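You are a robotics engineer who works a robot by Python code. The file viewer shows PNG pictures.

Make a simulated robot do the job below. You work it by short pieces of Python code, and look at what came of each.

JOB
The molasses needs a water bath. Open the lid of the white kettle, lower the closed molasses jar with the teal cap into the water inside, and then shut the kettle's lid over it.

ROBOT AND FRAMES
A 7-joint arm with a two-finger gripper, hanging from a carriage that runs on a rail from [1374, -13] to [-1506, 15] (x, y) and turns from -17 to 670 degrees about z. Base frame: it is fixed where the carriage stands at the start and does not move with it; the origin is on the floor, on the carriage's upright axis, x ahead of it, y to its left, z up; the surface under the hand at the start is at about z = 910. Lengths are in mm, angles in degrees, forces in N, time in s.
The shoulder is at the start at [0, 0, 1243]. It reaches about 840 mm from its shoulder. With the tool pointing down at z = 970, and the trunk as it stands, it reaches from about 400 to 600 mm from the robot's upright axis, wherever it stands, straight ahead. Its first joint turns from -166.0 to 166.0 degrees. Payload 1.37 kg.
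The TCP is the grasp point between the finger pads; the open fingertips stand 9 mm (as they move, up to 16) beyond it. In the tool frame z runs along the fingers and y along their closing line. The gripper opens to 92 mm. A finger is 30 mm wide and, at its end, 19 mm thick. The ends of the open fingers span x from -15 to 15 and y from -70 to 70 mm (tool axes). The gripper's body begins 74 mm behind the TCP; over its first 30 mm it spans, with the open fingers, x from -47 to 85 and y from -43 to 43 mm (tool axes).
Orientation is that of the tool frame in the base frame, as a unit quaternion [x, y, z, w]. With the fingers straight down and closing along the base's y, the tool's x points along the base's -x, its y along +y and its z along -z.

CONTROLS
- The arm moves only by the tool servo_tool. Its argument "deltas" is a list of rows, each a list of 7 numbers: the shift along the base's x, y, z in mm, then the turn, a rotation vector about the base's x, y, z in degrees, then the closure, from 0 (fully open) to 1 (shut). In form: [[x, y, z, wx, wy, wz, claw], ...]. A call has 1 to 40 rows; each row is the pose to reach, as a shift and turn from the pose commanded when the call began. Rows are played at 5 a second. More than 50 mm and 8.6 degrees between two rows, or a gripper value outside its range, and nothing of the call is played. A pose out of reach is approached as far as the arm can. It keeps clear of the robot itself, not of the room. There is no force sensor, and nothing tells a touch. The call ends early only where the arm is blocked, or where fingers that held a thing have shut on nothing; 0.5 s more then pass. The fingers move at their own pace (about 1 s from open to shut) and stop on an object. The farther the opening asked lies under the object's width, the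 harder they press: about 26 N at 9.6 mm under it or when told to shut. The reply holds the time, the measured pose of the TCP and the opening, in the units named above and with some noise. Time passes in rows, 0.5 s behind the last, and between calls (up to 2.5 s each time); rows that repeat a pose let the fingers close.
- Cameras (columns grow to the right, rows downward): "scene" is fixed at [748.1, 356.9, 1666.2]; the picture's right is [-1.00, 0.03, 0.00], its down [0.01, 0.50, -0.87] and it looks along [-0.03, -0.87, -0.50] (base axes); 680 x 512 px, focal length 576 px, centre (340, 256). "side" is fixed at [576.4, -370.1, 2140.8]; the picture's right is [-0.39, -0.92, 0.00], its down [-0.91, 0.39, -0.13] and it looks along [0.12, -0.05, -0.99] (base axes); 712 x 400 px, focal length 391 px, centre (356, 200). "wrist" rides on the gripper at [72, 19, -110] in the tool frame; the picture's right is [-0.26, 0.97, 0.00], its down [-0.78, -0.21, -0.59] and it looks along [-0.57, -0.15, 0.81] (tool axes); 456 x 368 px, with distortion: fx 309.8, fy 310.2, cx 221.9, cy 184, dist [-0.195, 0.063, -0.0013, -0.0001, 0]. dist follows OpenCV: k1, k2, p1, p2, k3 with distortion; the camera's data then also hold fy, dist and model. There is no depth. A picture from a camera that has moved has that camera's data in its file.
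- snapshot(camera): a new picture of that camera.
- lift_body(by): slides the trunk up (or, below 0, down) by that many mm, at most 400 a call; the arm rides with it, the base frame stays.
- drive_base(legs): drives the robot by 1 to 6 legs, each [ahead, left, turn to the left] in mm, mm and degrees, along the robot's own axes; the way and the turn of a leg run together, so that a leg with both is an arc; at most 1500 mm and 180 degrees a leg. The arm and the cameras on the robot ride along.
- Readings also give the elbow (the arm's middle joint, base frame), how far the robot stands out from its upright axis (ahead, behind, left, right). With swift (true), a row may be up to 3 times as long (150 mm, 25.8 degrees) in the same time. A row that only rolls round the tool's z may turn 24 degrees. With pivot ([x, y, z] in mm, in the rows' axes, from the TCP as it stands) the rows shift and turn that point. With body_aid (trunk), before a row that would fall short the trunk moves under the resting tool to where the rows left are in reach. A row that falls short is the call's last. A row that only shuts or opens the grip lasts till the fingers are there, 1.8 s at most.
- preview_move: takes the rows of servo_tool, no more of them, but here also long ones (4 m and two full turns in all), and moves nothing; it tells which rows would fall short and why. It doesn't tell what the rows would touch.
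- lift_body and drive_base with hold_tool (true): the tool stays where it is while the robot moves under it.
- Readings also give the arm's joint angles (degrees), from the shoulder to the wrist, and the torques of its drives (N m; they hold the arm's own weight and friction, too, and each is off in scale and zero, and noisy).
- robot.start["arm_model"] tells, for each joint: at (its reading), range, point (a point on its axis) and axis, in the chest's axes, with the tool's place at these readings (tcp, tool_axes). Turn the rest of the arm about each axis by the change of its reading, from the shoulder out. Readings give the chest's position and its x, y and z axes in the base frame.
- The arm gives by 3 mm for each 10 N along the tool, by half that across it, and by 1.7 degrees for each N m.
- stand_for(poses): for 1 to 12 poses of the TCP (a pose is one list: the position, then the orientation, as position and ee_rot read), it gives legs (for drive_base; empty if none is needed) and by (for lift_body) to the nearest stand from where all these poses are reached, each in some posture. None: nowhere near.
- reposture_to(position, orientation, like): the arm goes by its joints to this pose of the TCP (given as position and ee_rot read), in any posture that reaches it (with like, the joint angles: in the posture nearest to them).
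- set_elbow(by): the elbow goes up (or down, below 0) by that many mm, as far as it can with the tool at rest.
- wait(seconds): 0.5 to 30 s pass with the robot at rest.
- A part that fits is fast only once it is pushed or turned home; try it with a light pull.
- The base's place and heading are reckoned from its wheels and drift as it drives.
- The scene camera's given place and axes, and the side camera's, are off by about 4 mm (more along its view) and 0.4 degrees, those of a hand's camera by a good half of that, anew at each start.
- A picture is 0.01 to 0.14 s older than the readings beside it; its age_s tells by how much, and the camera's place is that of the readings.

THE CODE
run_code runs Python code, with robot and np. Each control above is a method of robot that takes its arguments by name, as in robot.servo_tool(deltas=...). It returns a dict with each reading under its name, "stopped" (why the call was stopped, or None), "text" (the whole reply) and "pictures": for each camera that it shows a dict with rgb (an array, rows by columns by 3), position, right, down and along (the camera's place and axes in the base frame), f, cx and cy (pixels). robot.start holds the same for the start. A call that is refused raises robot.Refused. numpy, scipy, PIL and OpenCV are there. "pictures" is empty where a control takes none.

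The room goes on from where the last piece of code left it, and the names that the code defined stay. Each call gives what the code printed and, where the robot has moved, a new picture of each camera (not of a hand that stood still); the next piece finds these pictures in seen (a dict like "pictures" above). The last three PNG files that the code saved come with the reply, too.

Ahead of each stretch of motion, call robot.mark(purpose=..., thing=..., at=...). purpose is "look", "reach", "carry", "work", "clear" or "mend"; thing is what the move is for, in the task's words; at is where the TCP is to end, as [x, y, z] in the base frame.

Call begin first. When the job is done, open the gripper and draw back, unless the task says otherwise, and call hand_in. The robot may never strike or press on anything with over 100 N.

Request:
begin()

```text
The code runs in /workdir/runs/start0.
time_s: 0.0
position: [325.5, -283.8, 999.6]
ee_rot: [0.0, 1.0, 0.0, 0.0]
opening: 91.6
joint angles: [33.1, -1.8, 94.8, 22.1, 0.0, -115.2, -33.1]
joint torques: [-1.42, 13.89, 13.75, 8.44, -0.56, 0.13, 0.16]
elbow: [125.8, -82.7, 1131.0]
trunk travel left (down, up): [-362.0, 298.0]
robot x, y, heading: [-0.9, -0.5, 0.2]
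stands out: [409.0, 94.0, 94.0, 355.0]
chest position: [0.4, 0.4, 1243.5]
chest axes: [[1.0, 0.0, 0.0], [0.0, 1.0, 0.0], [0.0, 0.0, 1.0]]
at 0 s; pictures: scene, wrist, side
```

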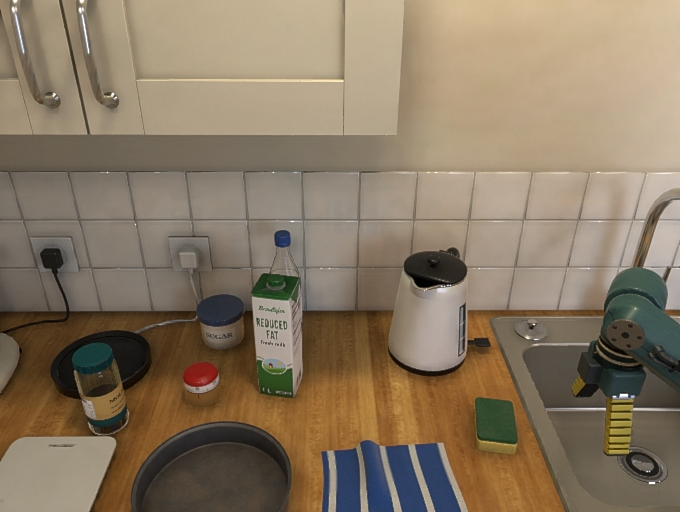

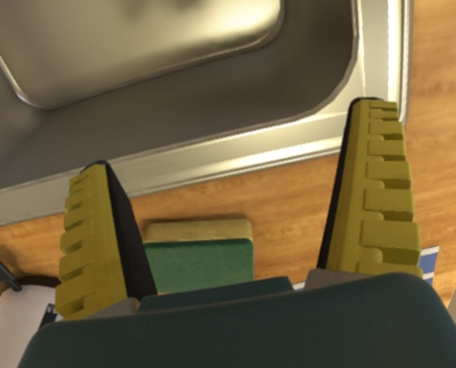

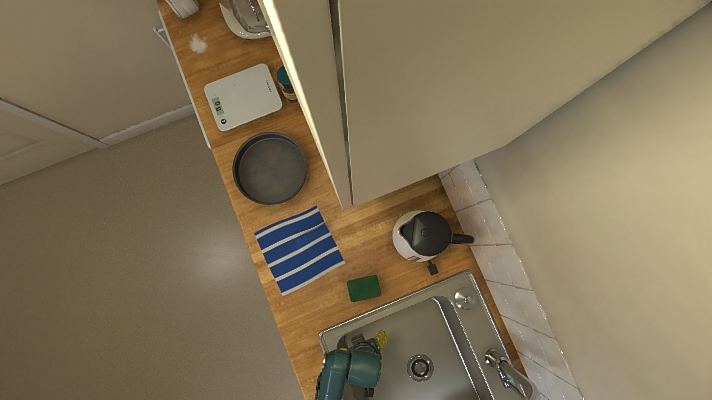

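```python
from PIL import Image
import cv2
print(robot.start.keys())
print(robot.start['arm_model'])
print(robot.start['text'])
P=robot.start['pictures']
for k,v in P.items():
    print(k,{a:b for a,b in v.items() if a!='rgb'})
def crop(pic,box,s,name):
    im=Image.fromarray(np.asarray(pic['rgb']).astype(np.uint8)).crop(box)
    im=im.resize((im.width*s,im.height*s),Image.BICUBIC); im.save(name)
crop(P['scene'],(370,230,510,390),6,'a.png')
crop(P['side'],(380,190,490,290),8,'b.png')
crop(P['scene'],(50,320,170,450),7,'c.png')
```

```text
dict_keys(['stopped', 'text', 'time_s', 'position', 'ee_rot', 'opening', 'joint angles', 'joint torques', 'elbow', 'trunk travel left (down, up)', 'robot x, y, heading', 'stands out', 'chest position', 'chest axes', 'pictures', 'arm_model'])
{'at': [33.09, -1.76, 94.81, 22.12, 0.0, -115.17, -33.09], 'range': [[-164.0, 164.0], [-66.0, 124.0], [-26.0, 95.0], [2.0, 147.0], [-164.0, 164.0], [-115.0, 115.0], [-172.0, 172.0]], 'point': [[0.0, 0.0, 98.3], [0.0, 0.0, 0.0], [-4.0, 2.6, -155.8], [124.8, -81.3, -112.5], [208.0, -135.5, -104.6], [325.2, -284.0, -20.4], [325.2, -284.0, -90.4]], 'axis': [[0.0, 0.0, -1.0], [-0.5459, -0.8378, 0.0], [-0.5459, -0.8378, 0.0], [-0.5459, -0.8378, 0.0], [0.7583, -0.4941, 0.4253], [-0.5459, -0.8378, 0.0], [0.0, -0.0001, -1.0]], 'slides': [False, False, False, False, False, False, False], 'tcp': [325.2, -284.0, -243.3], 'tool_axes': [[-1.0, 0.0, 0.0], [0.0, 1.0, -0.0001], [0.0, -0.0001, -1.0]]}
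time_s: 0.0
position: [325.5, -283.8, 999.6]
ee_rot: [0.0, 1.0, 0.0, 0.0]
opening: 91.6
joint angles: [33.1, -1.8, 94.8, 22.1, 0.0, -115.2, -33.1]
joint torques: [-1.42, 13.89, 13.75, 8.44, -0.56, 0.13, 0.16]
elbow: [125.8, -82.7, 1131.0]
trunk travel left (down, up): [-362.0, 298.0]
robot x, y, heading: [-0.9, -0.5, 0.2]
stands out: [409.0, 94.0, 94.0, 355.0]
chest position: [0.4, 0.4, 1243.5]
chest axes: [[1.0, 0.0, 0.0], [0.0, 1.0, 0.0], [0.0, 0.0, 1.0]]
scene {'position': array([ 748.1,  356.9, 1666.2]), 'right': array([-0.9996,  0.0292,  0.    ]), 'down': array([ 0.0145,  0.4963, -0.868 ]), 'along': array([-0.0254, -0.8677, -0.4965]), 'f': 575.8, 'cx': 340.0, 'cy': 256.0, 'age_s': 0.058}
wrist {'position': array([ 254.4, -264.7, 1110.8]), 'right': array([ 2.625e-01,  9.650e-01, -2.000e-04]), 'down': array([ 0.7803, -0.2122,  0.5883]), 'along': array([ 0.5676, -0.1545, -0.8086]), 'f': 309.8, 'cx': 221.9, 'cy': 184.0, 'fy': 310.2, 'dist': array([-1.95e-01,  6.30e-02, -1.30e-03, -1.00e-04,  0.00e+00]), 'model': 'radial', 'age_s': 0.018}
side {'position': array([ 576.4, -370.1, 2140.8]), 'right': array([-0.3894, -0.9211,  0.    ]), 'down': array([-0.9137,  0.3863, -0.126 ]), 'along': array([ 0.116 , -0.0491, -0.992 ]), 'f': 390.7, 'cx': 356.0, 'cy': 200.0, 'age_s': 0.058}
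at 0 s; pictures: a.png, b.png, c.png
```

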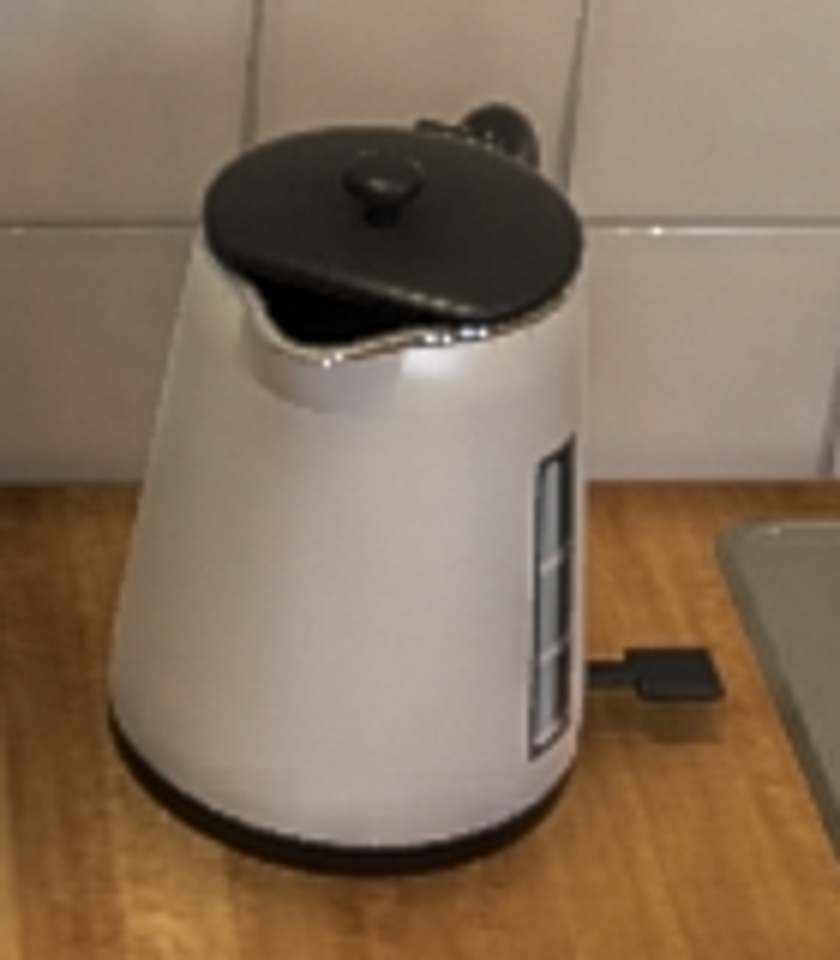

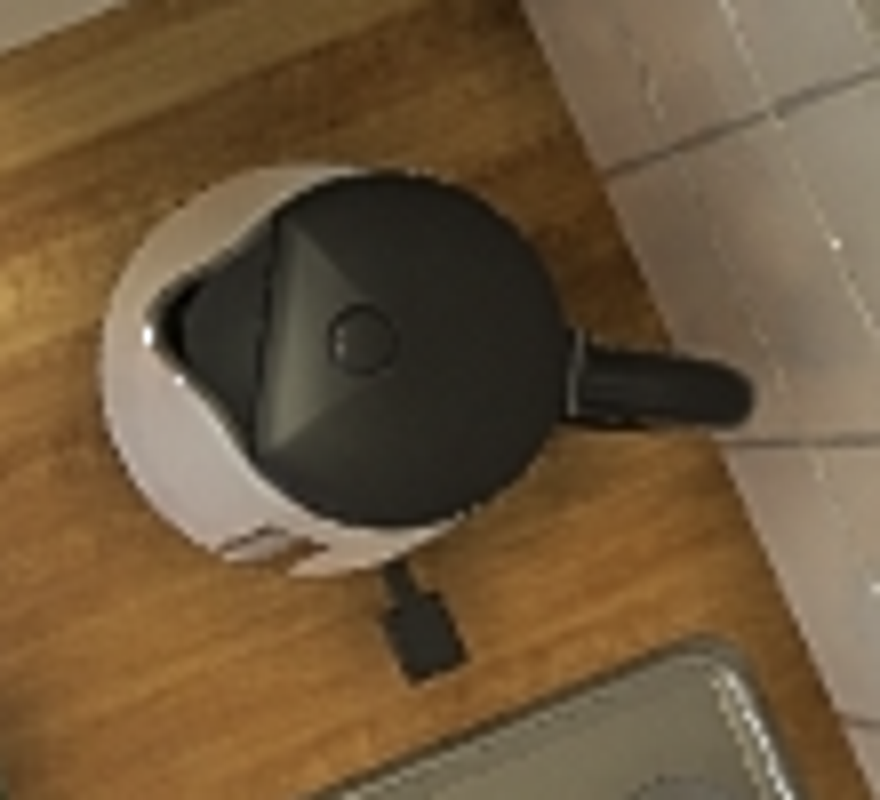

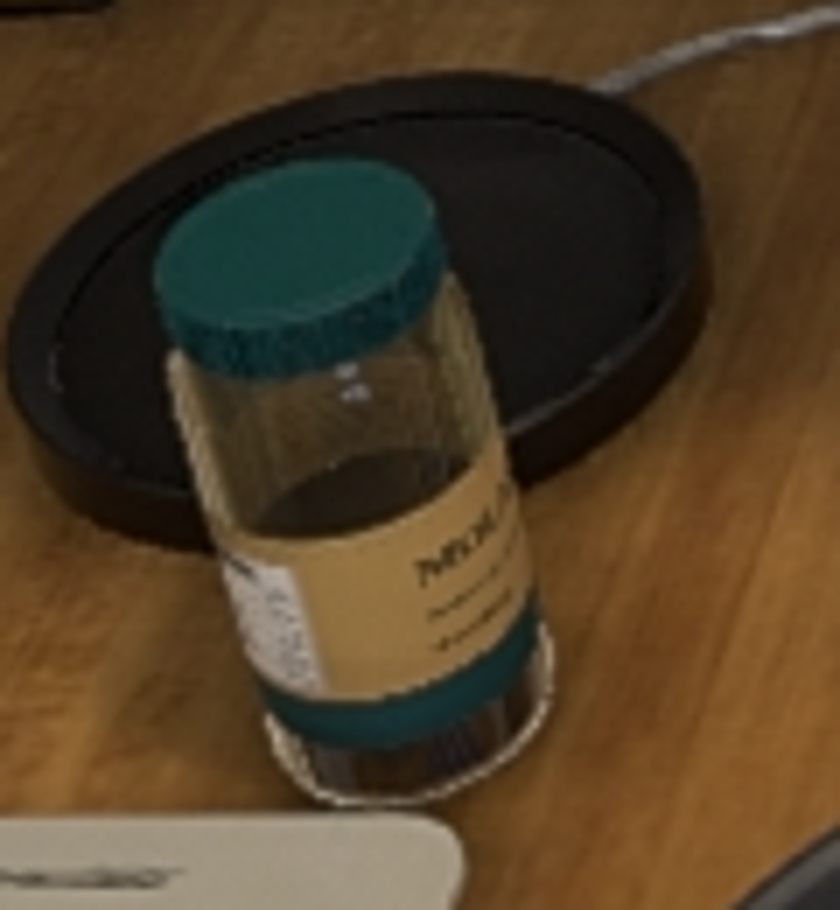

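```python
from scipy.spatial.transform import Rotation as Rot
from scipy.optimize import least_squares
def avg(cam,n=8):
    ps=[robot.snapshot(camera=cam)['pictures'][cam] for _ in range(n)]
    p=dict(ps[-1]); p['rgb']=np.mean([np.asarray(q['rgb'],float) for q in ps],0); return p
def ray(p,u,v):
    if 'dist' in p:
        K=np.array([[p['f'],0,p['cx']],[0,p['fy'],p['cy']],[0,0,1.]])
        x,y=cv2.undistortPointsIter(np.array([[[u,v]]],float),K,np.array(p['dist']),None,None,(3,100,1e-9))[0,0]
    else: x=(u-p['cx'])/p['f']; y=(v-p['cy'])/p['f']
    d=np.array(p['along'])+x*np.array(p['right'])+y*np.array(p['down'])
    return np.array(p['position']),d/np.linalg.norm(d)
def onz(p,u,v,z):
    o,d=ray(p,u,v); return o+d*(z-o[2])/d[2]
def proj(p,X):
    X=np.atleast_2d(X)-np.array(p['position'])
    c=np.c_[X@p['right'],X@p['down'],X@p['along']]
    if 'dist' in p:
        K=np.array([[p['f'],0,p['cx']],[0,p['fy'],p['cy']],[0,0,1.]])
        return cv2.projectPoints(c,np.zeros(3),np.zeros(3),K,np.array(p['dist']))[0][:,0]
    return np.c_[p['cx']+p['f']*c[:,0]/c[:,2],p['cy']+p['f']*c[:,1]/c[:,2]]
def tri(*obs):
    A=np.zeros((3,3));b=np.zeros(3);rs=[ray(*o) for o in obs]
    for o,d in rs:
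        M=np.eye(3)-np.outer(d,d);A+=M;b+=M@o
    X=np.linalg.solve(A,b)
    return X.round(1),[round(np.linalg.norm(np.cross(X-o,d)),1) for o,d in rs]
np.set_printoptions(precision=1,suppress=True,linewidth=150)
S=avg('scene');D=avg('side')
def crop(pic,box,s,name,g=1.0,pts=None):
    a=np.clip(np.asarray(pic['rgb'],float)/255,0,1)**g*255
    im=Image.fromarray(a.astype(np.uint8)).crop(box)
    im=np.array(im.resize((im.width*s,im.height*s),Image.BICUBIC))
    if pts is not None:
        for q in proj(pic,pts):
            if np.all(np.abs(q)<5000): cv2.circle(im,(int((q[0]+.5-box[0])*s),int((q[1]+.5-box[1])*s)),2,(255,0,0),-1)
    Image.fromarray(im).save(name)
crop(S,(395,238,480,305),12,'a.png',0.55)
crop(D,(390,200,480,270),12,'b.png',0.55)
crop(D,(255,50,325,120),12,'c.png',0.7)
print('knob',tri((S,370+383/6,230+172/6),(D,380+364/8,190+340/8)))
print('spout',tri((S,370+328/6,230+358/6),(D,380+148/8,190+325/8)))
print('switch',tri((S,370+675/6,230+665/6),(D,380+425/8,190+640/8)))
print('sink corner',tri((S,491,318),(D,470,270)))
print('towel',tri((S,443,443),(D,345,263)),tri((S,322,452),(D,317,206)))
```

```text
knob (array([ 548.3, -551.3, 1137.9]), [np.float64(1.2), np.float64(1.2)])
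spout (array([ 576.1, -492. , 1109.8]), [np.float64(2.5), np.float64(2.5)])
switch (array([ 430.3, -562.4,  936.9]), [np.float64(1.7), np.float64(1.7)])
sink corner (array([ 382.5, -671. ,  914.2]), [np.float64(1.1), np.float64(1.1)])
towel (array([ 553.1, -323. ,  911.2]), [np.float64(1.5), np.float64(1.5)]) (array([ 754.6, -310.2,  910. ]), [np.float64(3.8), np.float64(3.8)])
at 0 s; pictures: a.png, b.png, c.png
```

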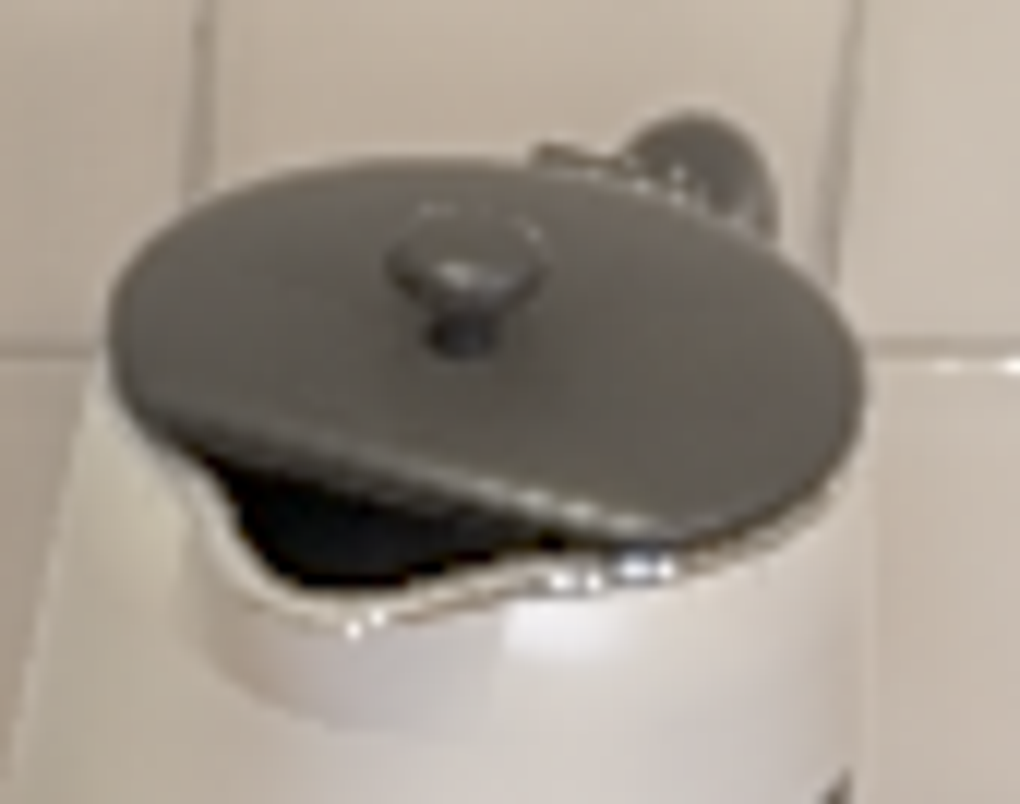

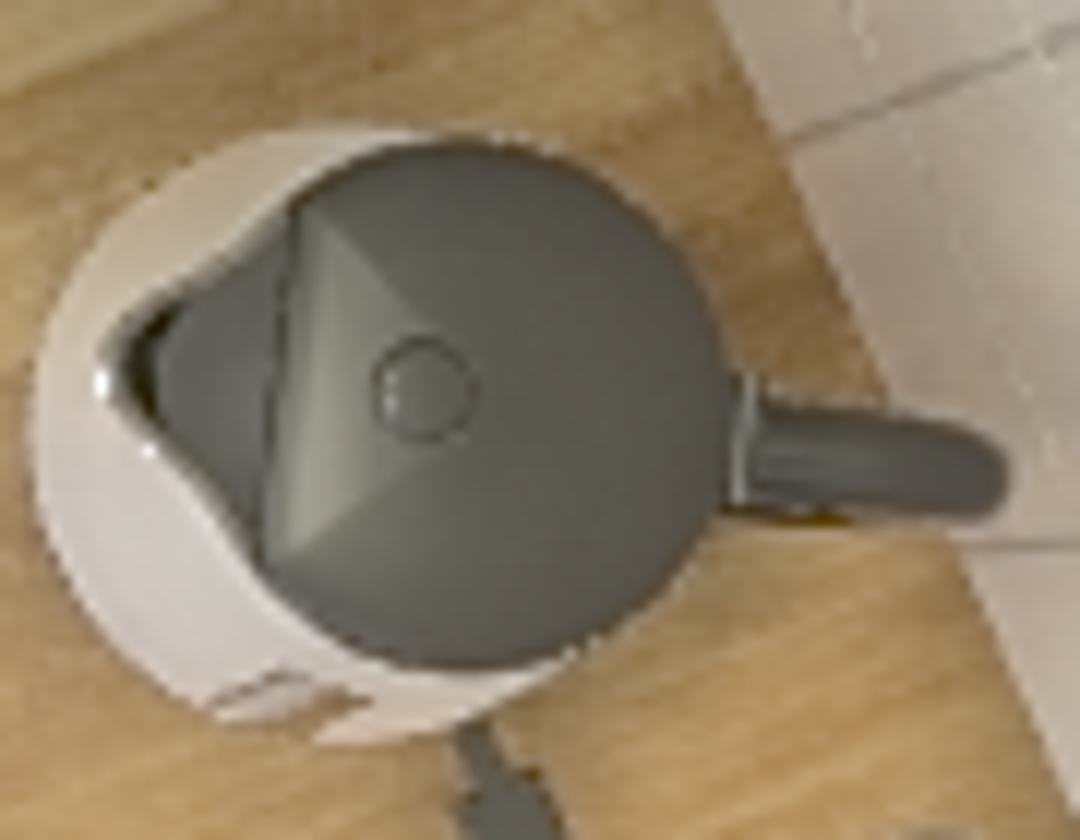

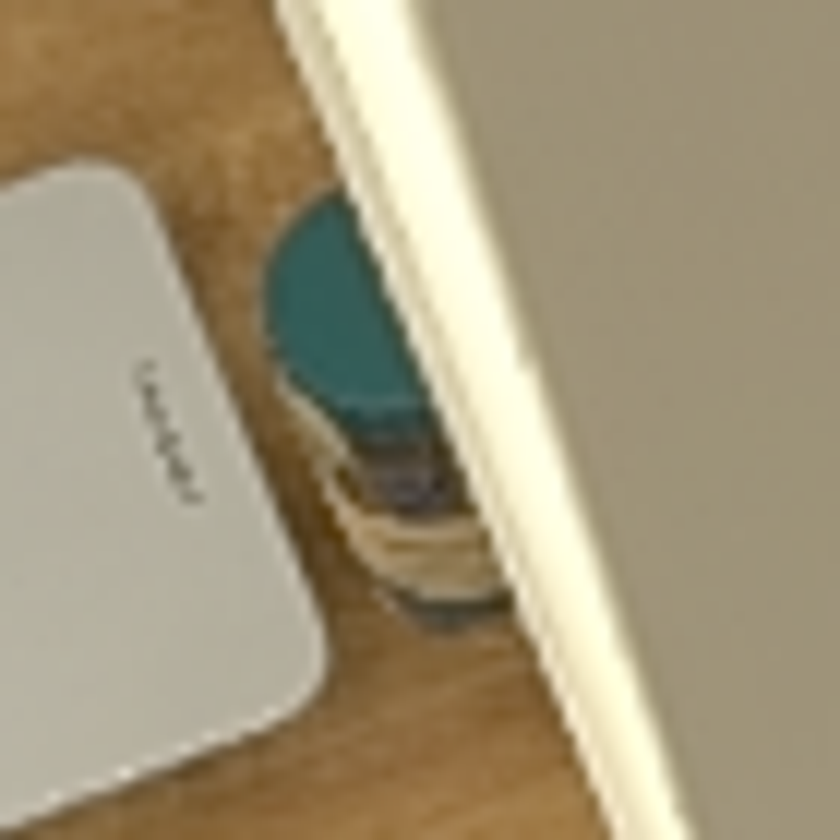

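```python
def px(box,s,pts): return [(box[0]+a/s-.5,box[1]+b/s-.5) for a,b in pts]
def fitc(obs,x0,zfix=None):
    def f(x):
        z=x[2] if zfix is None else zfix
        return [np.linalg.norm(onz(p,u,v,z)[:2]-x[:2])-x[3] for p,l in obs for u,v in l]
    r=least_squares(f,x0); return r.x,np.abs(r.fun).max()
bS=(395,238);bD=(390,200)
print('lid',fitc([(S,px(bS,12,[(108,330),(150,245),(270,178),(430,157),(700,212),(820,290),(865,385),(820,470),(740,525),(125,395)])),(D,px(bD,12,[(330,172),(450,138),(580,165),(680,255),(725,380),(690,550),(600,635),(460,672),(330,630)]))],[545,-560,1115,58]))
print('knob',fitc([(S,px(bS,12,[(385,255),(425,208),(470,203),(535,228),(547,262),(460,295)])),(D,px(bD,12,[(375,390),(425,338),(478,390),(425,442)]))],[545,-560,1135,12]))
def T(a,b): return tri((S,*px(bS,12,[a])[0]),(D,*px(bD,12,[b])[0]))
print('knob',T((466,250),(426,390)))
print('hinge end',T((537,152),(748,372)))
print('hinge2',T((690,185),(735,515)))
print('lid corners',T((140,415),(300,200)),T((680,540),(265,570)))
print('handle',[onz(D,*q,1110) for q in px(bD,12,[(760,450),(1005,472),(105,360)])])
print('cap',fitc([(S,px((50,320),7,[(155,275),(190,215),(260,172),(340,157),(410,175),(437,215),(400,275),(320,315),(240,328),(175,310)])),(D,px((255,50),12,[(340,190),(290,235),(265,300),(280,360),(340,400),(410,402)]))],[1150,-400,1040,30]))
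print('jar base',fitc([(S,px((50,320),7,[(272,745),(310,792),(380,808),(460,790),(530,735),(553,680)]))],[1150,-400,910,30],911))
print('kettle base',fitc([(S,px((370,230),6,[(108,720),(150,790),(250,855),(370,875),(480,855),(570,785)]))],[550,-550,910,80],911))
print('wall',onz(S,380,311,911),onz(S,100,311,911),onz(D,440,176,911))
print('cupboard corner',tri((S,397,134),(D,343,208)),tri((S,397,134),(D,353,205)))
print('milk',onz(S,258,393,911),onz(S,294,398,911),onz(S,303,378,911))
for y in (-440,-470,-500): 
    o,d=ray(S,276,275);print(o+d*(y-o[1])/d[1])
for y in (-560,-600): 
    o,d=ray(S,283,232);print(o+d*(y-o[1])/d[1])
```

```text
lid (array([ 543.6, -560.3, 1116.3,   58.4]), np.float64(1.8347890302774914))
knob (array([ 550. , -550.4, 1139.6,   12.4]), np.float64(2.582635942246565))
knob (array([ 549.7, -550.3, 1139.2]), [np.float64(0.9), np.float64(0.9)])
hinge end (array([ 524.8, -620.5, 1116.8]), [np.float64(0.4), np.float64(0.4)])
hinge2 (array([ 500.4, -605.1, 1118.7]), [np.float64(3.0), np.float64(3.0)])
lid corners (array([ 598.2, -546.7, 1112.7]), [np.float64(1.3), np.float64(1.3)]) (array([ 525.2, -506.1, 1114.7]), [np.float64(1.0), np.float64(1.0)])
handle [array([ 507.6, -617.4, 1110. ]), array([ 482.3, -664.7, 1110. ]), array([ 581.4, -493.1, 1110. ])]
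cap (array([1122.7, -381.9, 1068.7,   29.9]), np.float64(6.675612779337005))
jar base (array([1133.5, -391.2,  887. ,   33.2]), np.float64(0.9415699878565817))
kettle base (array([ 542.8, -572.1,  910.1,   79.9]), np.float64(1.0541880299209936))
wall [ 626.3 -709.6  911. ] [1259.9 -728.1  911. ] [ 686.9 -708.5  911. ]
cupboard corner (array([ 653.4, -377.3, 1429.9]), [np.float64(1.8), np.float64(1.8)]) (array([ 651.5, -396.5, 1423.8]), [np.float64(2.4), np.float64(2.4)])
milk [ 877.4 -452.8  911. ] [ 809.8 -437.7  911. ] [ 794.6 -491.5  911. ]
[ 828.5 -440.  1176.5]
[ 831.5 -470.  1158.1]
[ 834.5 -500.  1139.6]
[ 823.1 -560.  1192.6]
[ 826.4 -600.  1172. ]
at 0 s; pictures: none, as the robot has not moved
```

```python
cS=[(S,px((50,320),7,[(155,275),(190,215),(260,172),(340,157),(410,175),(437,215),(400,275),(320,315),(240,328),(175,310)]))]
cD=[(D,px((255,50),12,[(340,190),(290,235),(265,300),(280,360),(340,400),(410,402)]))]
for z in (1040,1050,1055,1060,1070):
    print(z,fitc(cS,[1130,-390,z,30],z),fitc(cD,[1130,-390,z,30],z))
AM=robot.start['arm_model']
q0=np.array(AM['at']);PT=np.array(AM['point']);AX=np.array(AM['axis']);RG=np.array(AM['range'])
def fk(q):
    R=np.eye(3);t=np.zeros(3);pts=[]
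    for i in range(7):
        pts.append(R@PT[i]+t)
        Ri=Rot.from_rotvec(AX[i]/np.linalg.norm(AX[i])*np.radians(q[i]-q0[i])).as_matrix()
        t=t+R@(PT[i]-Ri@PT[i]);R=R@Ri
    return R@np.array(AM['tcp'])+t,R@np.array(AM['tool_axes']).T,np.array(pts)
print(fk(np.zeros(7)))
crop(S,(540,240,680,480),4,'a.png',0.7)
crop(D,(290,310,420,400),7,'b.png',0.7)
crop(S,(0,0,680,512),2,'c.png',0.8)
```

```text
1040 (array([1144.6, -417.1, 1040. ,   31.8]), np.float64(0.6645253778741385)) (array([1131.6, -380.7, 1028.2,   28.8]), np.float64(1.022032870170932))
1050 (array([1138.2, -404.7, 1050. ,   31.3]), np.float64(0.653911584801012)) (array([1126.6, -380.6, -584.8,   28.5]), np.float64(1.0127481122653812))
1055 (array([1135.1, -398.5, 1055. ,   31. ]), np.float64(0.6486096606071499)) (array([1124. , -380.5, 1036.9,   28.4]), np.float64(1.0081040118213735))
1060 (array([1131.9, -392.4, 1060. ,   30.8]), np.float64(0.6432990149792914)) (array([1121.5, -380.5, 1066.1,   28.3]), np.float64(1.0034630710270882))
1070 (array([1125.6, -380. , 1070. ,   30.3]), np.float64(0.6326888425864361)) (array([1116.5, -380.4, 1044.9,   28. ]), np.float64(0.9941781808683778))
(array([  -0. ,  -60.4, -825.9]), array([[-1.,  0.,  0.],
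       [-0.,  1., -0.],
       [-0., -0., -1.]]), array([[   0. ,    0. ,   98.3],
       [   0. ,    0. ,    0. ],
       [   0. ,   -0. , -155.9],
       [  35.1,    0. , -311.7],
       [  -0. ,    0. , -404.9],
       [  -0. ,  -60.4, -603. ],
       [  -0. ,  -60.4, -673. ]]))
at 0 s; pictures: a.png, b.png, c.png
```

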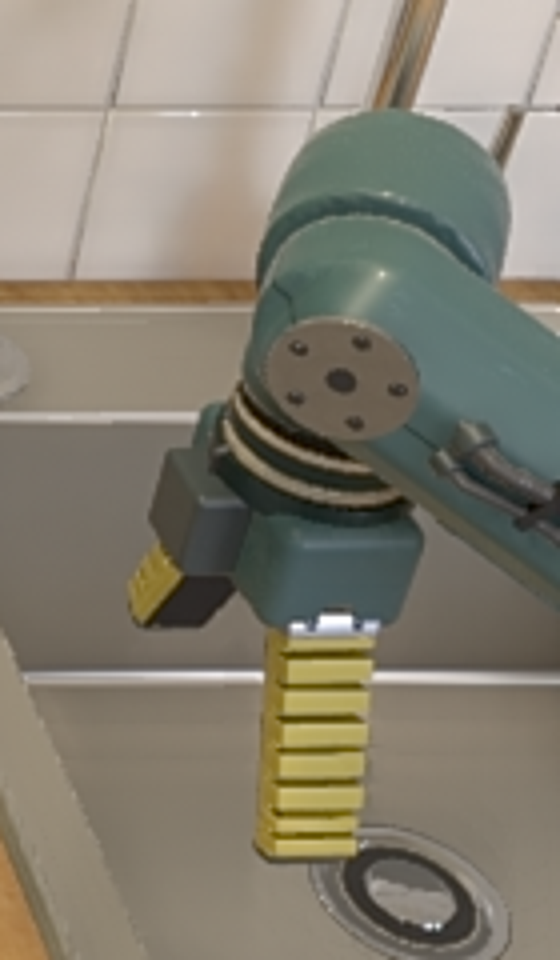

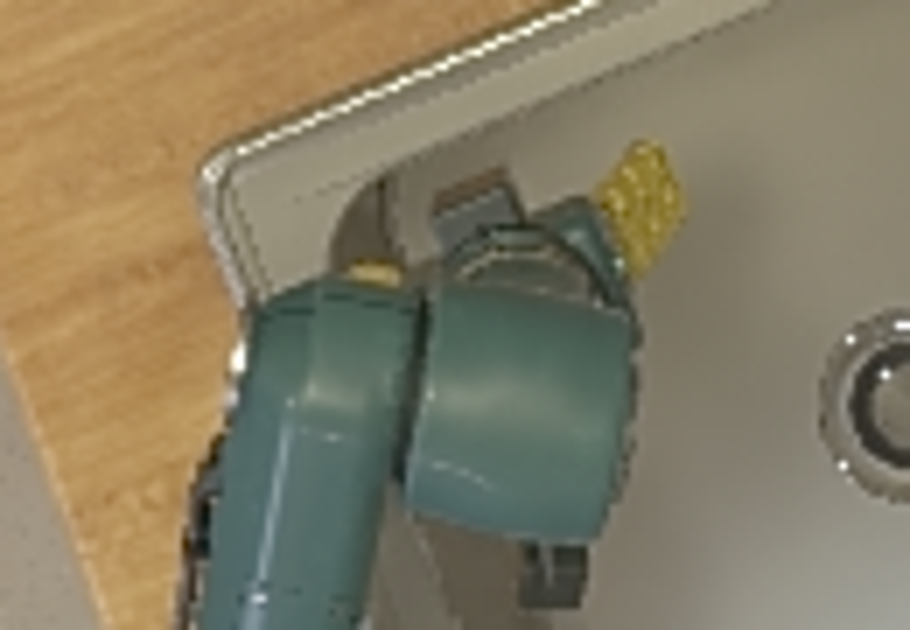

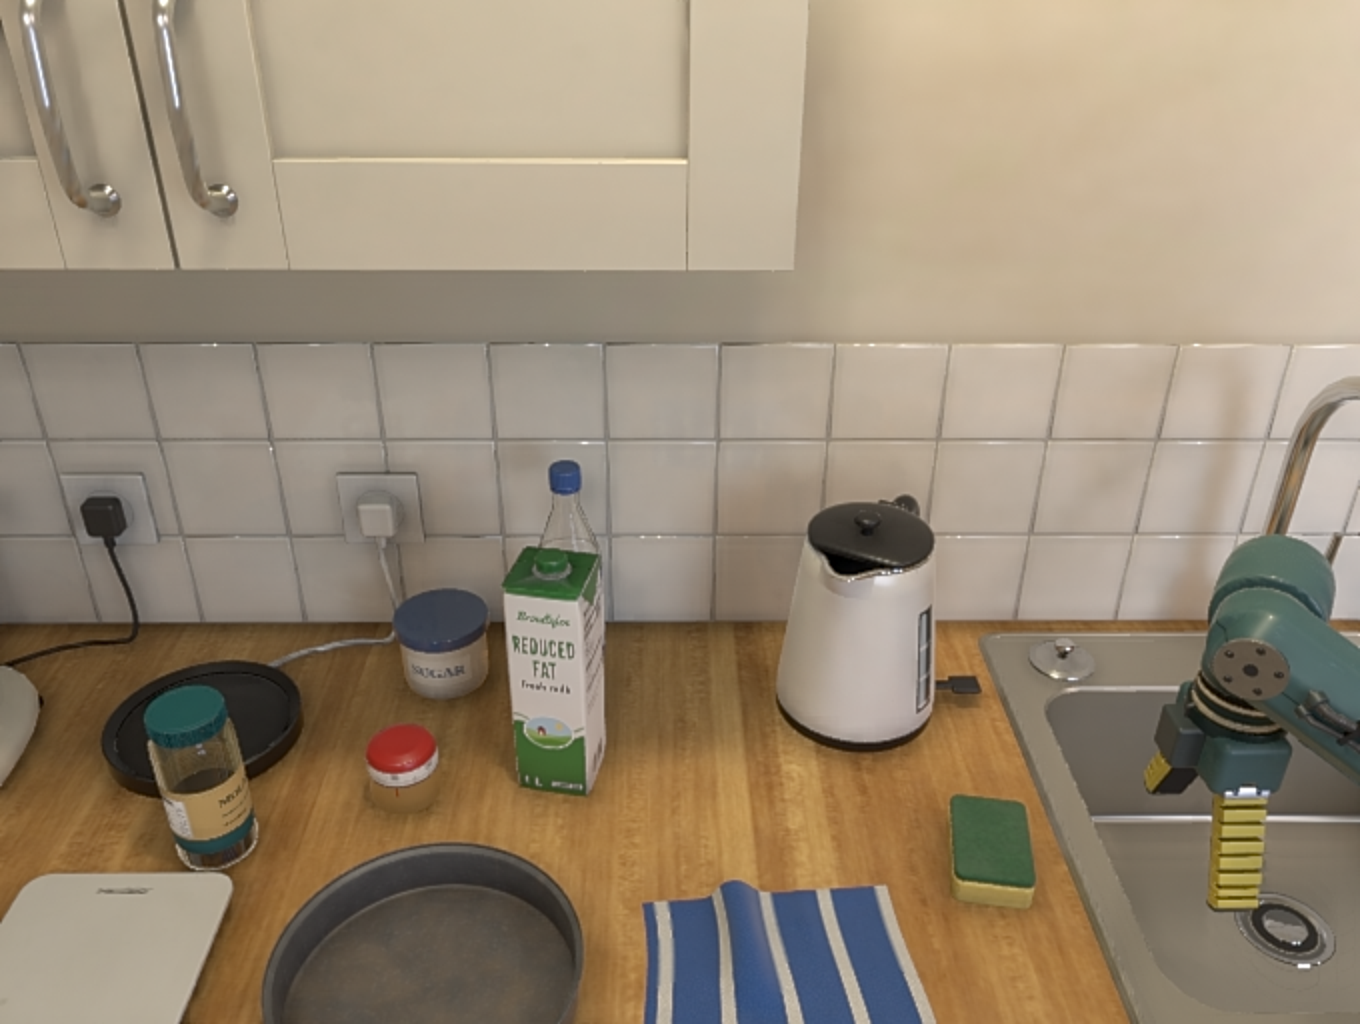

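```python
W=avg('wrist',4)
crop(W,(0,0,456,368),3,'a.png',0.7)
st=robot.start
def pose(r): return np.array(r['position'],float),Rot.from_quat(r['ee_rot']).as_matrix()
p0,R0=pose(st)
def toolpt(W,p,R,u,v,x):
    o,d=ray(W,u,v);o=R.T@(o-p);d=R.T@d
    return o+d*(x-o[0])/d[0]
for n,(u,v,x) in dict(Ltip_in=(104,166,15),Ltip_out=(72,178,15),Lbase_in=(127,298,15),Lbase_out=(58,312,15),Lfar=(150,270,-15),Rtip_in=(356,100,15),Rtip_out=(396,102,15),Rbase_in=(329,268,15),Rbase_out=(420,272,15)).items():
    print(n,toolpt(W,p0,R0,u,v,x))
print('tap base',onz(D,492,358,915),'tap',onz(S,640,262,1030))
crop(D,(440,300,560,400),7,'b.png',0.8)
```

```text
Ltip_in [ 15.  -50.6   1.9]
Ltip_out [ 15.  -66.6  -1.4]
Lbase_in [ 15.  -20.  -69.6]
Lbase_out [ 15.  -40.  -71.7]
Lfar [-15.  -33.6 -35.3]
Rtip_in [15.  60.8  6.6]
Rtip_out [15.  73.8 -2.7]
Rbase_in [ 15.   27.5 -70.3]
Rbase_out [ 15.   45.  -76.1]
tap base [ 119.1 -621.   915. ] tap [  60.9 -709.4 1030. ]
at 0 s; pictures: a.png, b.png
```

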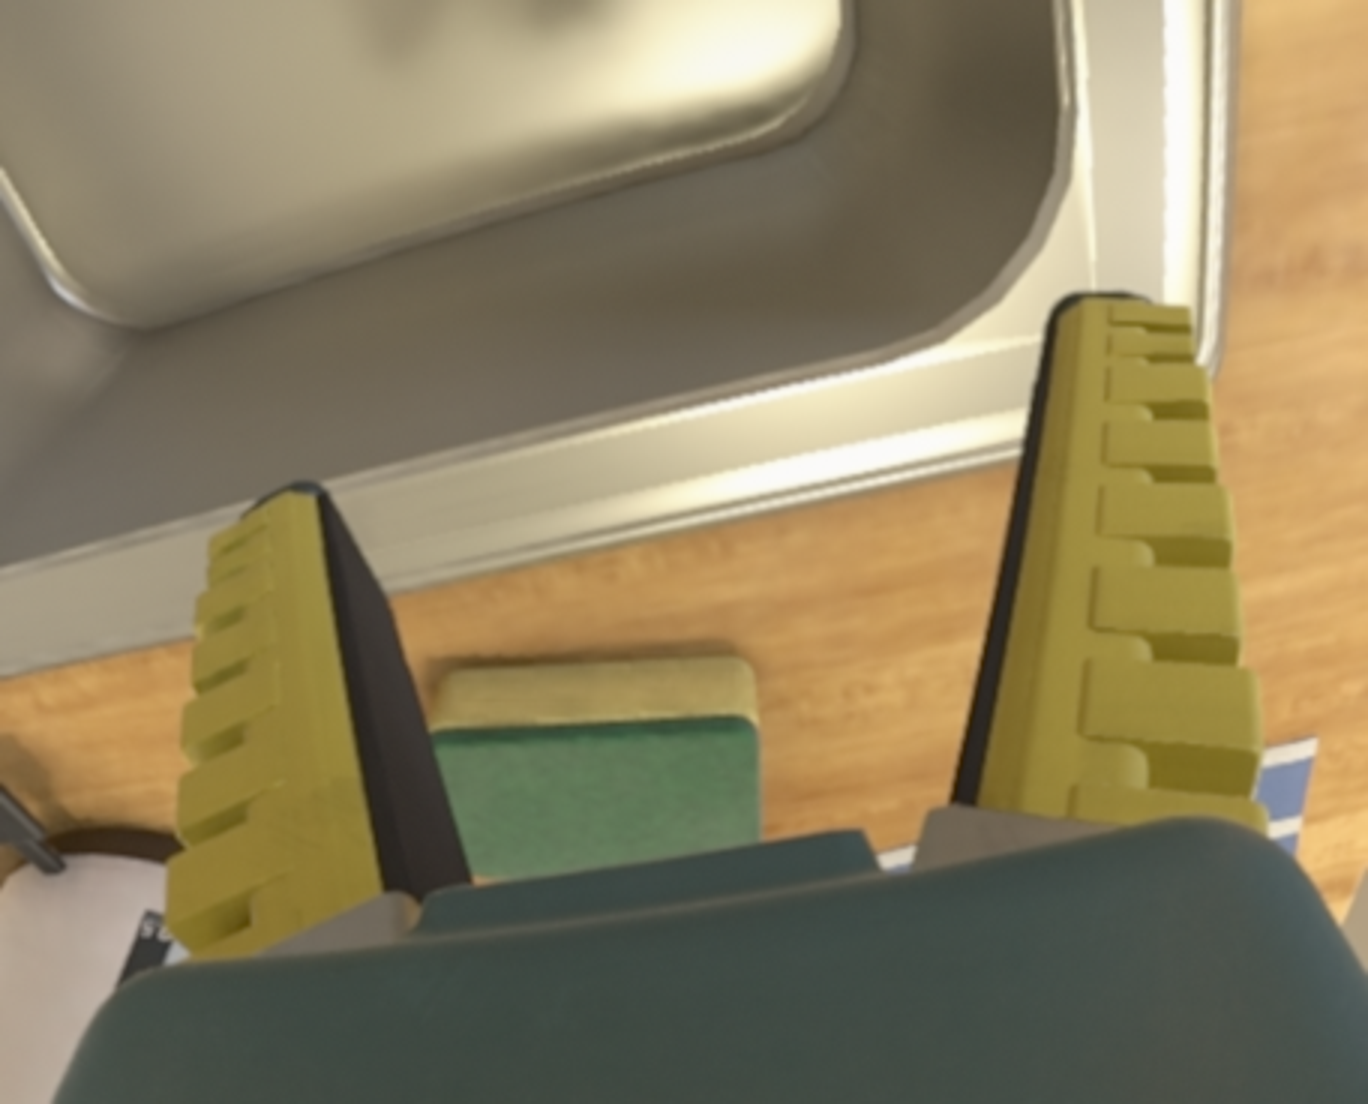

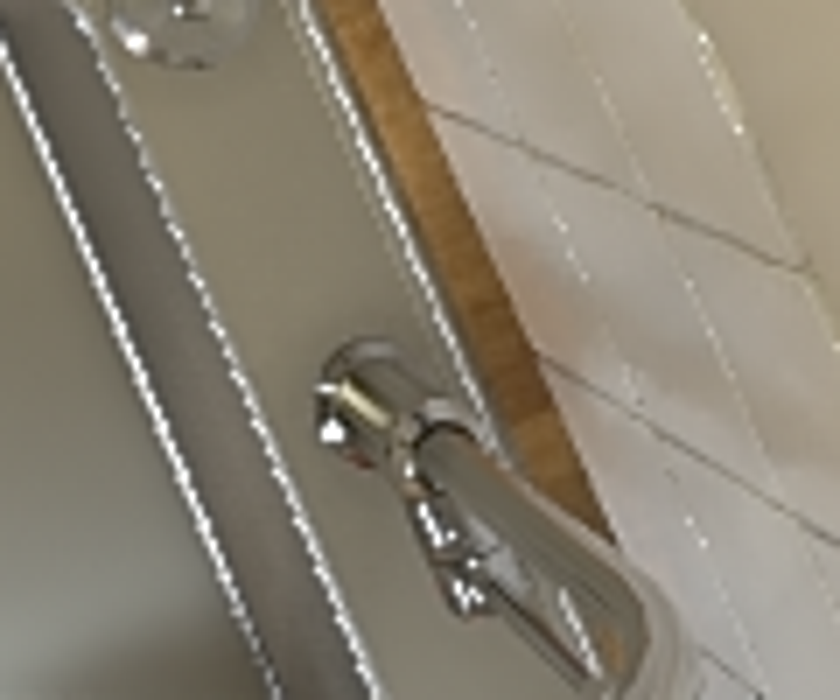

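```python
from scipy.spatial.transform import Slerp
Z=np.array([0,0,1.]);f=np.array([.5,.866,0]);f/=np.linalg.norm(f);h=np.cross(f,Z)
H=np.array([513.,-613,1116]);K=np.array([549.5,-550.3,1138])
def RR(x,z): return np.c_[x,np.cross(z,x),z]
def rv(ax,deg): return Rot.from_rotvec(np.array(ax)*np.radians(deg)).as_matrix()
Rk=RR(Z,h);Rj=RR(-h,-Z)
def ik(p,R,chest,qi,w=0.05):
    qi=np.clip(qi,RG[:,0]+.01,RG[:,1]-.01)
    def g(q):
        a,b,_=fk(q);return np.r_[a+chest-p,Rot.from_matrix(b@R.T).as_rotvec()*300,w*(q-qi)]
    r=least_squares(g,qi,bounds=(RG[:,0],RG[:,1]));return r.x,np.linalg.norm(r.fun[:6])
def sim(path,chest,q,every=3):
    for i,(p,R) in enumerate(path):
        q,e=ik(p,R,np.array(chest),q)
        if i%every==0 or i==len(path)-1 or e>2: print(i,p,q,round(e,1),'wrist',fk(q)[2][5]+chest)
    return q
def bez(ps,t):
    ps=[np.array(p,float) for p in ps]
    while len(ps)>1: ps=[a*(1-t)+b*t for a,b in zip(ps,ps[1:])]
    return ps[0]
def sl(Ra,Rb,t): return Slerp([0,1],Rot.from_matrix([Ra,Rb]))(np.clip(t,0,1)).as_matrix()
def lidpose(a): return H+rv(h,a)@(K-H),rv(h,a)@Rk
print(np.degrees(Rot.from_matrix(Rk@R0.T).as_rotvec()))
for xb,zs in ((400,1400),(250,1243),(300,1400)):
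    print('---',xb,zs)
    ch=np.array([xb,-4,zs]);ps=p0+[xb,-4,zs-1243]
    path=[(bez([ps,[440,-380,1160],K-70*h],t),sl(R0,Rk,t)) for t in np.linspace(0,1,21)]+[lidpose(a) for a in range(0,111,10)]
    q=sim(path,ch,q0)
```

```text
[-110.4   29.6  110.4]
--- 400 1400
0 [ 725.5 -287.8 1156.6] [  33.    -1.7   95.    21.7    0.  -115.   -33. ] 0.2 wrist [ 725.6 -287.9 1379.4]
1 [ 697.8 -297.1 1156.9] [  33.4   -9.9   95.    32.3   -6.  -115.   -41.6] 3.3 wrist [ 703.5 -276.2 1376.5]
3 [ 647.4 -316.4 1157. ] [  34.7  -25.7   95.    51.3  -16.2 -111.6  -58.6] 0.0 wrist [ 655.  -251.4 1370.1]
6 [ 584.3 -347.  1156.4] [ 39.5 -48.1  92.7  74.3 -24.7 -94.5 -80.9] 0.0 wrist [ 579.9 -223.1 1341.6]
9 [ 536.3 -379.5 1154.5] [  50.1  -62.2   84.2   90.9  -22.9  -68.5 -103.6] 0.0 wrist [ 502.2 -213.  1298.7]
12 [ 503.3 -414.  1151.5] [  67.6  -64.2   77.8   95.    -0.1  -44.3 -142.3] 0.0 wrist [ 427.  -228.2 1248.4]
15 [ 485.3 -450.3 1147.4] [  79.4   -3.   -12.   142.4   23.4  -56.  -172. ] 33.9 wrist [ 392.  -262.7 1214.9]
16 [ 482.7 -462.9 1145.8] [  76.    -1.9  -12.7  140.9   20.1  -51.8 -172. ] 70.2 wrist [ 407.2 -267.4 1211.9]
17 [ 481.7 -475.7 1144. ] [  71.9   -2.3  -12.7  138.1   15.5  -44.8 -172. ] 105.5 wrist [ 425.3 -268.4 1201.1]
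18 [ 482.4 -488.7 1142.1] [  67.4   -3.5  -12.7  133.9    9.5  -34.5 -172. ] 139.2 wrist [ 444.7 -266.4 1180.2]
19 [ 484.8 -501.9 1140.1] [  63.7   -4.5  -12.7  127.7    2.8  -22.3 -172. ] 170.5 wrist [ 461.8 -265.1 1151.6]
20 [ 488.9 -515.3 1138. ] [  61.6    2.6  -26.   125.1   -4.4   -8.3 -172. ] 198.7 wrist [ 475.1 -269.2 1116.9]
21 [ 549.5 -550.3 1138. ] [  59.5   12.9  -26.   114.6   -4.6   -8.  -172. ] 181.1 wrist [ 513.1 -314.4 1116.6]
22 [ 547.  -554.6 1150.3] [  64.9   10.9  -12.7  122.3   14.6  -36.2 -172. ] 172.0 wrist [ 489.9 -333.3 1194.4]
23 [ 543.6 -560.6 1161.5] [  78.3   20.2  -12.7  126.1   37.7  -61.  -172. ] 145.5 wrist [ 428.5 -375.5 1252.7]
24 [ 539.1 -568.2 1171.3] [  85.2   24.3  -12.7  122.1   49.9  -66.6 -172. ] 113.6 wrist [ 394.2 -402.4 1255. ]
25 [ 533.9 -577.2 1179.5] [  89.8   27.3  -12.7  116.2   58.9  -68.3 -172. ] 82.4 wrist [ 370.6 -426.  1244.6]
26 [ 528.1 -587.3 1185.7] [  93.1   30.4  -12.7  109.    66.5  -69.  -172. ] 53.2 wrist [ 351.7 -449.2 1229.4]
27 [ 521.8 -598.2 1189.8] [  95.7   33.9  -12.7  100.5   73.4  -69.4 -172. ] 26.4 wrist [ 336.  -472.6 1212. ]
28 [ 515.3 -609.5 1191.7] [  97.6   38.3  -12.9   90.4   79.5  -69.9 -172. ] 2.6 wrist [ 322.9 -496.6 1193.9]
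30 [ 502.2 -632.2 1188.5] [  99.1   44.7  -14.4   80.7   82.2  -70.5 -157.6] 0.0 wrist [ 309.2 -520.7 1188.6]
32 [ 490.5 -652.5 1176.7] [ 100.3   51.6  -16.3   69.1   84.9  -70.9 -144.7] 0.0 wrist [ 297.4 -541.1 1176.7]
--- 250 1243
0 [ 575.5 -287.8  999.6] [  33.    -1.7   95.    21.7    0.  -115.   -33. ] 0.2 wrist [ 575.6 -287.9 1222.4]
1 [ 562.4 -297.1 1015.2] [  32.3   -4.1   95.    26.5   -6.1 -115.   -40.6] 5.5 wrist [ 569.4 -277.2 1233.6]
2 [ 550.2 -306.7 1029.9] [  31.7   -7.3   95.    32.6  -11.9 -115.   -48.4] 6.1 wrist [ 559.4 -264.6 1244.4]
3 [ 539.  -316.4 1043.6] [  31.3  -10.6   95.    39.1  -17.2 -115.   -56.4] 1.6 wrist [ 546.9 -251.7 1255.6]
6 [ 510.8 -347.  1079.4] [  31.5  -21.6   95.    55.3  -28.9 -106.2  -79.4] 0.0 wrist [ 506.3 -223.1 1264.7]
9 [ 490.9 -379.5 1107. ] [ 35.2 -34.5  94.4  70.1 -31.5 -89.4 -99.9] 0.0 wrist [ 456.8 -213.  1251.2]
12 [ 479.3 -414.  1126.4] [  43.9  -43.4   90.8   81.3  -23.   -68.2 -122.5] 0.0 wrist [ 403.  -228.3 1223.3]
15 [ 476.  -450.3 1137.6] [  57.   -43.2   87.1   83.6    2.3  -50.8 -156.7] 0.0 wrist [ 352.2 -272.2 1189. ]
17 [ 478.4 -475.7 1140.5] [  64.6   19.5   -8.5  138.3   18.6  -68.  -172. ] 14.3 wrist [ 332.1 -310.  1172.3]
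18 [ 480.9 -488.7 1140.6] [  63.4   23.3  -12.6  138.9   18.5  -66.9 -172. ] 53.7 wrist [ 341.6 -315.1 1176.9]
19 [ 484.5 -501.9 1139.7] [  62.1   24.7  -12.7  137.4   18.2  -65.4 -172. ] 93.5 wrist [ 351.9 -319.6 1179.7]
20 [ 488.9 -515.3 1138. ] [  60.    25.3  -12.7  135.3   16.3  -62.  -172. ] 133.5 wrist [ 366.4 -322.  1177. ]
21 [ 549.5 -550.3 1138. ] [  52.9   29.5  -12.7  118.7    6.1  -45.7 -172. ] 126.0 wrist [ 437.1 -350.7 1146.7]
22 [ 547.  -554.6 1150.3] [  60.9   35.2  -12.7  121.6   23.1  -59.9 -172. ] 94.6 wrist [ 396.3 -380.9 1186.5]
23 [ 543.6 -560.6 1161.5] [  66.6   38.3  -12.7  119.    34.5  -63.2 -172. ] 60.0 wrist [ 371.6 -409.9 1193. ]
24 [ 539.1 -568.2 1171.3] [  71.    40.8  -12.7  114.3   44.   -63.1 -172. ] 27.1 wrist [ 354.1 -438.6 1187.9]
27 [ 521.8 -598.2 1189.8] [  76.7   47.8  -14.   104.6   54.8  -62.9 -152.9] 0.0 wrist [ 328.8 -486.8 1189.8]
30 [ 502.2 -632.2 1188.5] [  80.1   53.5  -15.4   95.9   59.9  -62.5 -128.5] 0.0 wrist [ 309.2 -520.7 1188.6]
32 [ 490.5 -652.5 1176.7] [  82.1   56.7  -16.9   89.7   63.7  -61.7 -113.7] 0.0 wrist [ 297.4 -541.1 1176.7]
--- 300 1400
0 [ 625.5 -287.8 1156.6] [  33.    -1.7   95.    21.7    0.  -115.   -33. ] 0.2 wrist [ 625.6 -287.9 1379.4]
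3 [ 575.1 -316.4 1157. ] [  32.3  -19.9   95.    43.4  -16.4 -110.1  -55.8] 0.0 wrist [ 582.7 -251.4 1370.1]
6 [ 535.3 -347.  1156.4] [ 33.8 -39.2  94.4  61.2 -26.9 -94.5 -75.3] 0.0 wrist [ 530.9 -223.1 1341.6]
9 [ 506.  -379.5 1154.5] [ 39.5 -54.1  88.8  75.9 -30.5 -70.9 -93. ] 0.0 wrist [ 471.9 -213.  1298.7]
12 [ 487.3 -414.  1151.5] [  50.8  -60.    82.9   80.6  -22.8  -42.5 -117.6] 0.0 wrist [ 411.  -228.2 1248.4]
15 [ 479.1 -450.3 1147.4] [  66.1  -40.5   57.1   94.9   18.   -36.5 -172. ] 0.5 wrist [ 355.7 -272.  1198.9]
16 [ 478.7 -462.9 1145.8] [  65.4   -1.1  -10.   132.5   15.9  -43.6 -172. ] 25.9 wrist [ 362.4 -279.9 1192.1]
17 [ 479.5 -475.7 1144. ] [  62.2    0.8  -12.6  130.8   11.8  -38.1 -172. ] 60.8 wrist [ 379.1 -281.3 1184. ]
18 [ 481.4 -488.7 1142.1] [  59.1    1.   -12.7  126.7    7.   -30.6 -172. ] 94.6 wrist [ 396.  -281.5 1169.5]
19 [ 484.6 -501.9 1140.1] [  56.5    1.4  -12.8  121.1    1.5  -21.3 -172. ] 126.6 wrist [ 412.1 -282.6 1148. ]
20 [ 488.9 -515.3 1138. ] [  54.9    9.2  -26.   119.    -5.    -9.2 -172. ] 156.1 wrist [ 426.  -287.8 1119.2]
21 [ 549.5 -550.3 1138. ] [  53.3   20.5  -26.   105.6   -5.6   -7.  -172. ] 142.2 wrist [ 470.8 -333.8 1118. ]
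22 [ 547.  -554.6 1150.3] [  56.1   15.6  -12.8  111.1    9.4  -26.8 -172. ] 135.2 wrist [ 456.4 -343.7 1173.1]
23 [ 543.6 -560.6 1161.5] [  63.4   20.2  -12.7  116.5   25.5  -43.8 -172. ] 116.9 wrist [ 423.4 -372.3 1216.3]
24 [ 539.1 -568.2 1171.3] [  70.6   24.3  -12.7  115.7   39.   -52.7 -172. ] 91.7 wrist [ 390.7 -402.4 1231.3]
25 [ 533.9 -577.2 1179.5] [  76.    27.6  -12.7  111.7   49.8  -56.3 -172. ] 65.0 wrist [ 366.2 -429.1 1228.5]
26 [ 528.1 -587.3 1185.7] [  80.1   30.6  -12.7  105.8   59.1  -57.9 -172. ] 39.3 wrist [ 347.4 -453.9 1217.7]
27 [ 521.8 -598.2 1189.8] [  83.3   34.   -12.7   98.3   67.4  -58.6 -172. ] 15.6 wrist [ 332.7 -477.9 1203.1]
30 [ 502.2 -632.2 1188.5] [  87.4   43.3  -15.    83.9   76.5  -60.1 -154.3] 0.0 wrist [ 309.2 -520.7 1188.6]
32 [ 490.5 -652.5 1176.7] [  89.2   49.1  -16.7   74.1   80.4  -60.6 -141.1] 0.0 wrist [ 297.4 -541.1 1176.7]
at 0 s; pictures: none, as the robot has not moved
```

```python
def Rel(e): 
    z=h*np.cos(np.radians(e))-Z*np.sin(np.radians(e)); return np.c_[np.cross(f,z),f,z]
Rk=Rel(12);print(Rk*100)
cur=[p0.copy(),R0.copy()]
def rows(path,cl):
    cl=np.broadcast_to(cl,len(path))
    return [[*map(float,p-cur[0]),*map(float,np.degrees(Rot.from_matrix(R@cur[1].T).as_rotvec())),float(c)] for (p,R),c in zip(path,cl)]
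def ease(n): 
    t=np.linspace(0,1,n+1)[1:];return 0.5*t+0.5*t*t*(3-2*t)
PL=K-90*h+Z*28
path1=[(bez([p0,[385,-400,1130],PL],t),sl(R0,Rel(45),t)) for t in ease(11)]
q=sim(path1,np.array([0,0,1243]),q0,2)
for xb in range(0,251,25): q,e=ik(PL,Rel(45),np.array([xb,0,1243]),q)
print(q,e)
q=sim([(PL+(K-PL)*t,Rel(45-33*t)) for t in ease(8)]+[lidpose(a) for a in range(0,111,10)],np.array([250,-2,1243]),q)
print(robot.preview_move(deltas=rows(path1,0.3))['text'])
```

```text
[[-18.   50.   84.7]
 [ 10.4  86.6 -48.9]
 [-97.8   0.  -20.8]]
0 [ 332.4 -297.  1014.2] [  34.4    1.8   93.7   21.5    0.9 -114.5  -32.4] 0.0 wrist [ 322.7 -294.3 1236.9]
2 [ 354.  -336.1 1054.1] [  38.    12.2   89.3   19.7    3.7 -111.4  -29.9] 0.0 wrist [ 315.9 -323.6 1273.3]
4 [ 383.6 -384.7 1096.7] [  41.6   24.7   81.7   17.5    7.1 -104.8  -25.9] 0.0 wrist [ 312.1 -356.7 1305.9]
6 [ 417.1 -434.2 1131.7] [ 44.   36.1  72.2  15.8   9.6 -95.1 -21.2] 0.0 wrist [ 315.1 -387.2 1324.2]
8 [ 448.8 -476.8 1154.6] [ 45.2  45.1  62.3  14.5  10.9 -84.3 -17. ] 0.0 wrist [ 324.5 -411.3 1327.7]
10 [ 471.6 -505.3 1166. ] [ 45.6  51.4  54.3  13.7  11.3 -75.8 -14. ] 0.0 wrist [ 335.  -426.5 1323.6]
[ 71.7  13.9  90.   30.9  28.3 -97.2 -28.4] 0.0046315889064088185
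0 [ 478.1 -509.1 1163.6] [ 71.7  11.4  90.5  32.4  29.6 -94.2 -28.5] 0.0 wrist [ 335.2 -426.6 1313.5]
3 [ 510.5 -527.8 1152. ] [ 71.7   3.7  88.4  37.3  36.6 -78.2 -31.6] 0.0 wrist [ 340.9 -429.9 1258.4]
6 [ 543.  -546.5 1140.4] [ 71.    0.7  82.5  40.   46.  -61.9 -38.5] 0.0 wrist [ 356.3 -438.8 1197.2]
9 [ 547.  -554.6 1150.3] [ 72.3   4.6  80.6  37.1  51.4 -61.2 -32.2] 0.0 wrist [ 354.2 -452.5 1195.9]
12 [ 533.9 -577.2 1179.5] [ 77.5  18.5  75.5  27.   62.3 -66.4  -9.7] 0.0 wrist [ 330.2 -494.  1215. ]
15 [ 515.3 -609.5 1191.7] [ 82.4  33.4  64.3  17.5  74.3 -68.3   9.5] 0.0 wrist [ 304.7 -538.2 1207.5]
18 [ 496.1 -642.8 1183.6] [ 86.1  47.2  48.3  10.5  85.7 -68.2  26.2] 0.0 wrist [ 284.5 -573.3 1175.6]
19 [ 490.5 -652.5 1176.7] [ 87.   51.2  42.4   9.1  89.3 -67.9  31.6] 0.0 wrist [ 279.9 -581.2 1160.8]
every row is in reach
at 0 s; pictures: scene, wrist, side
```

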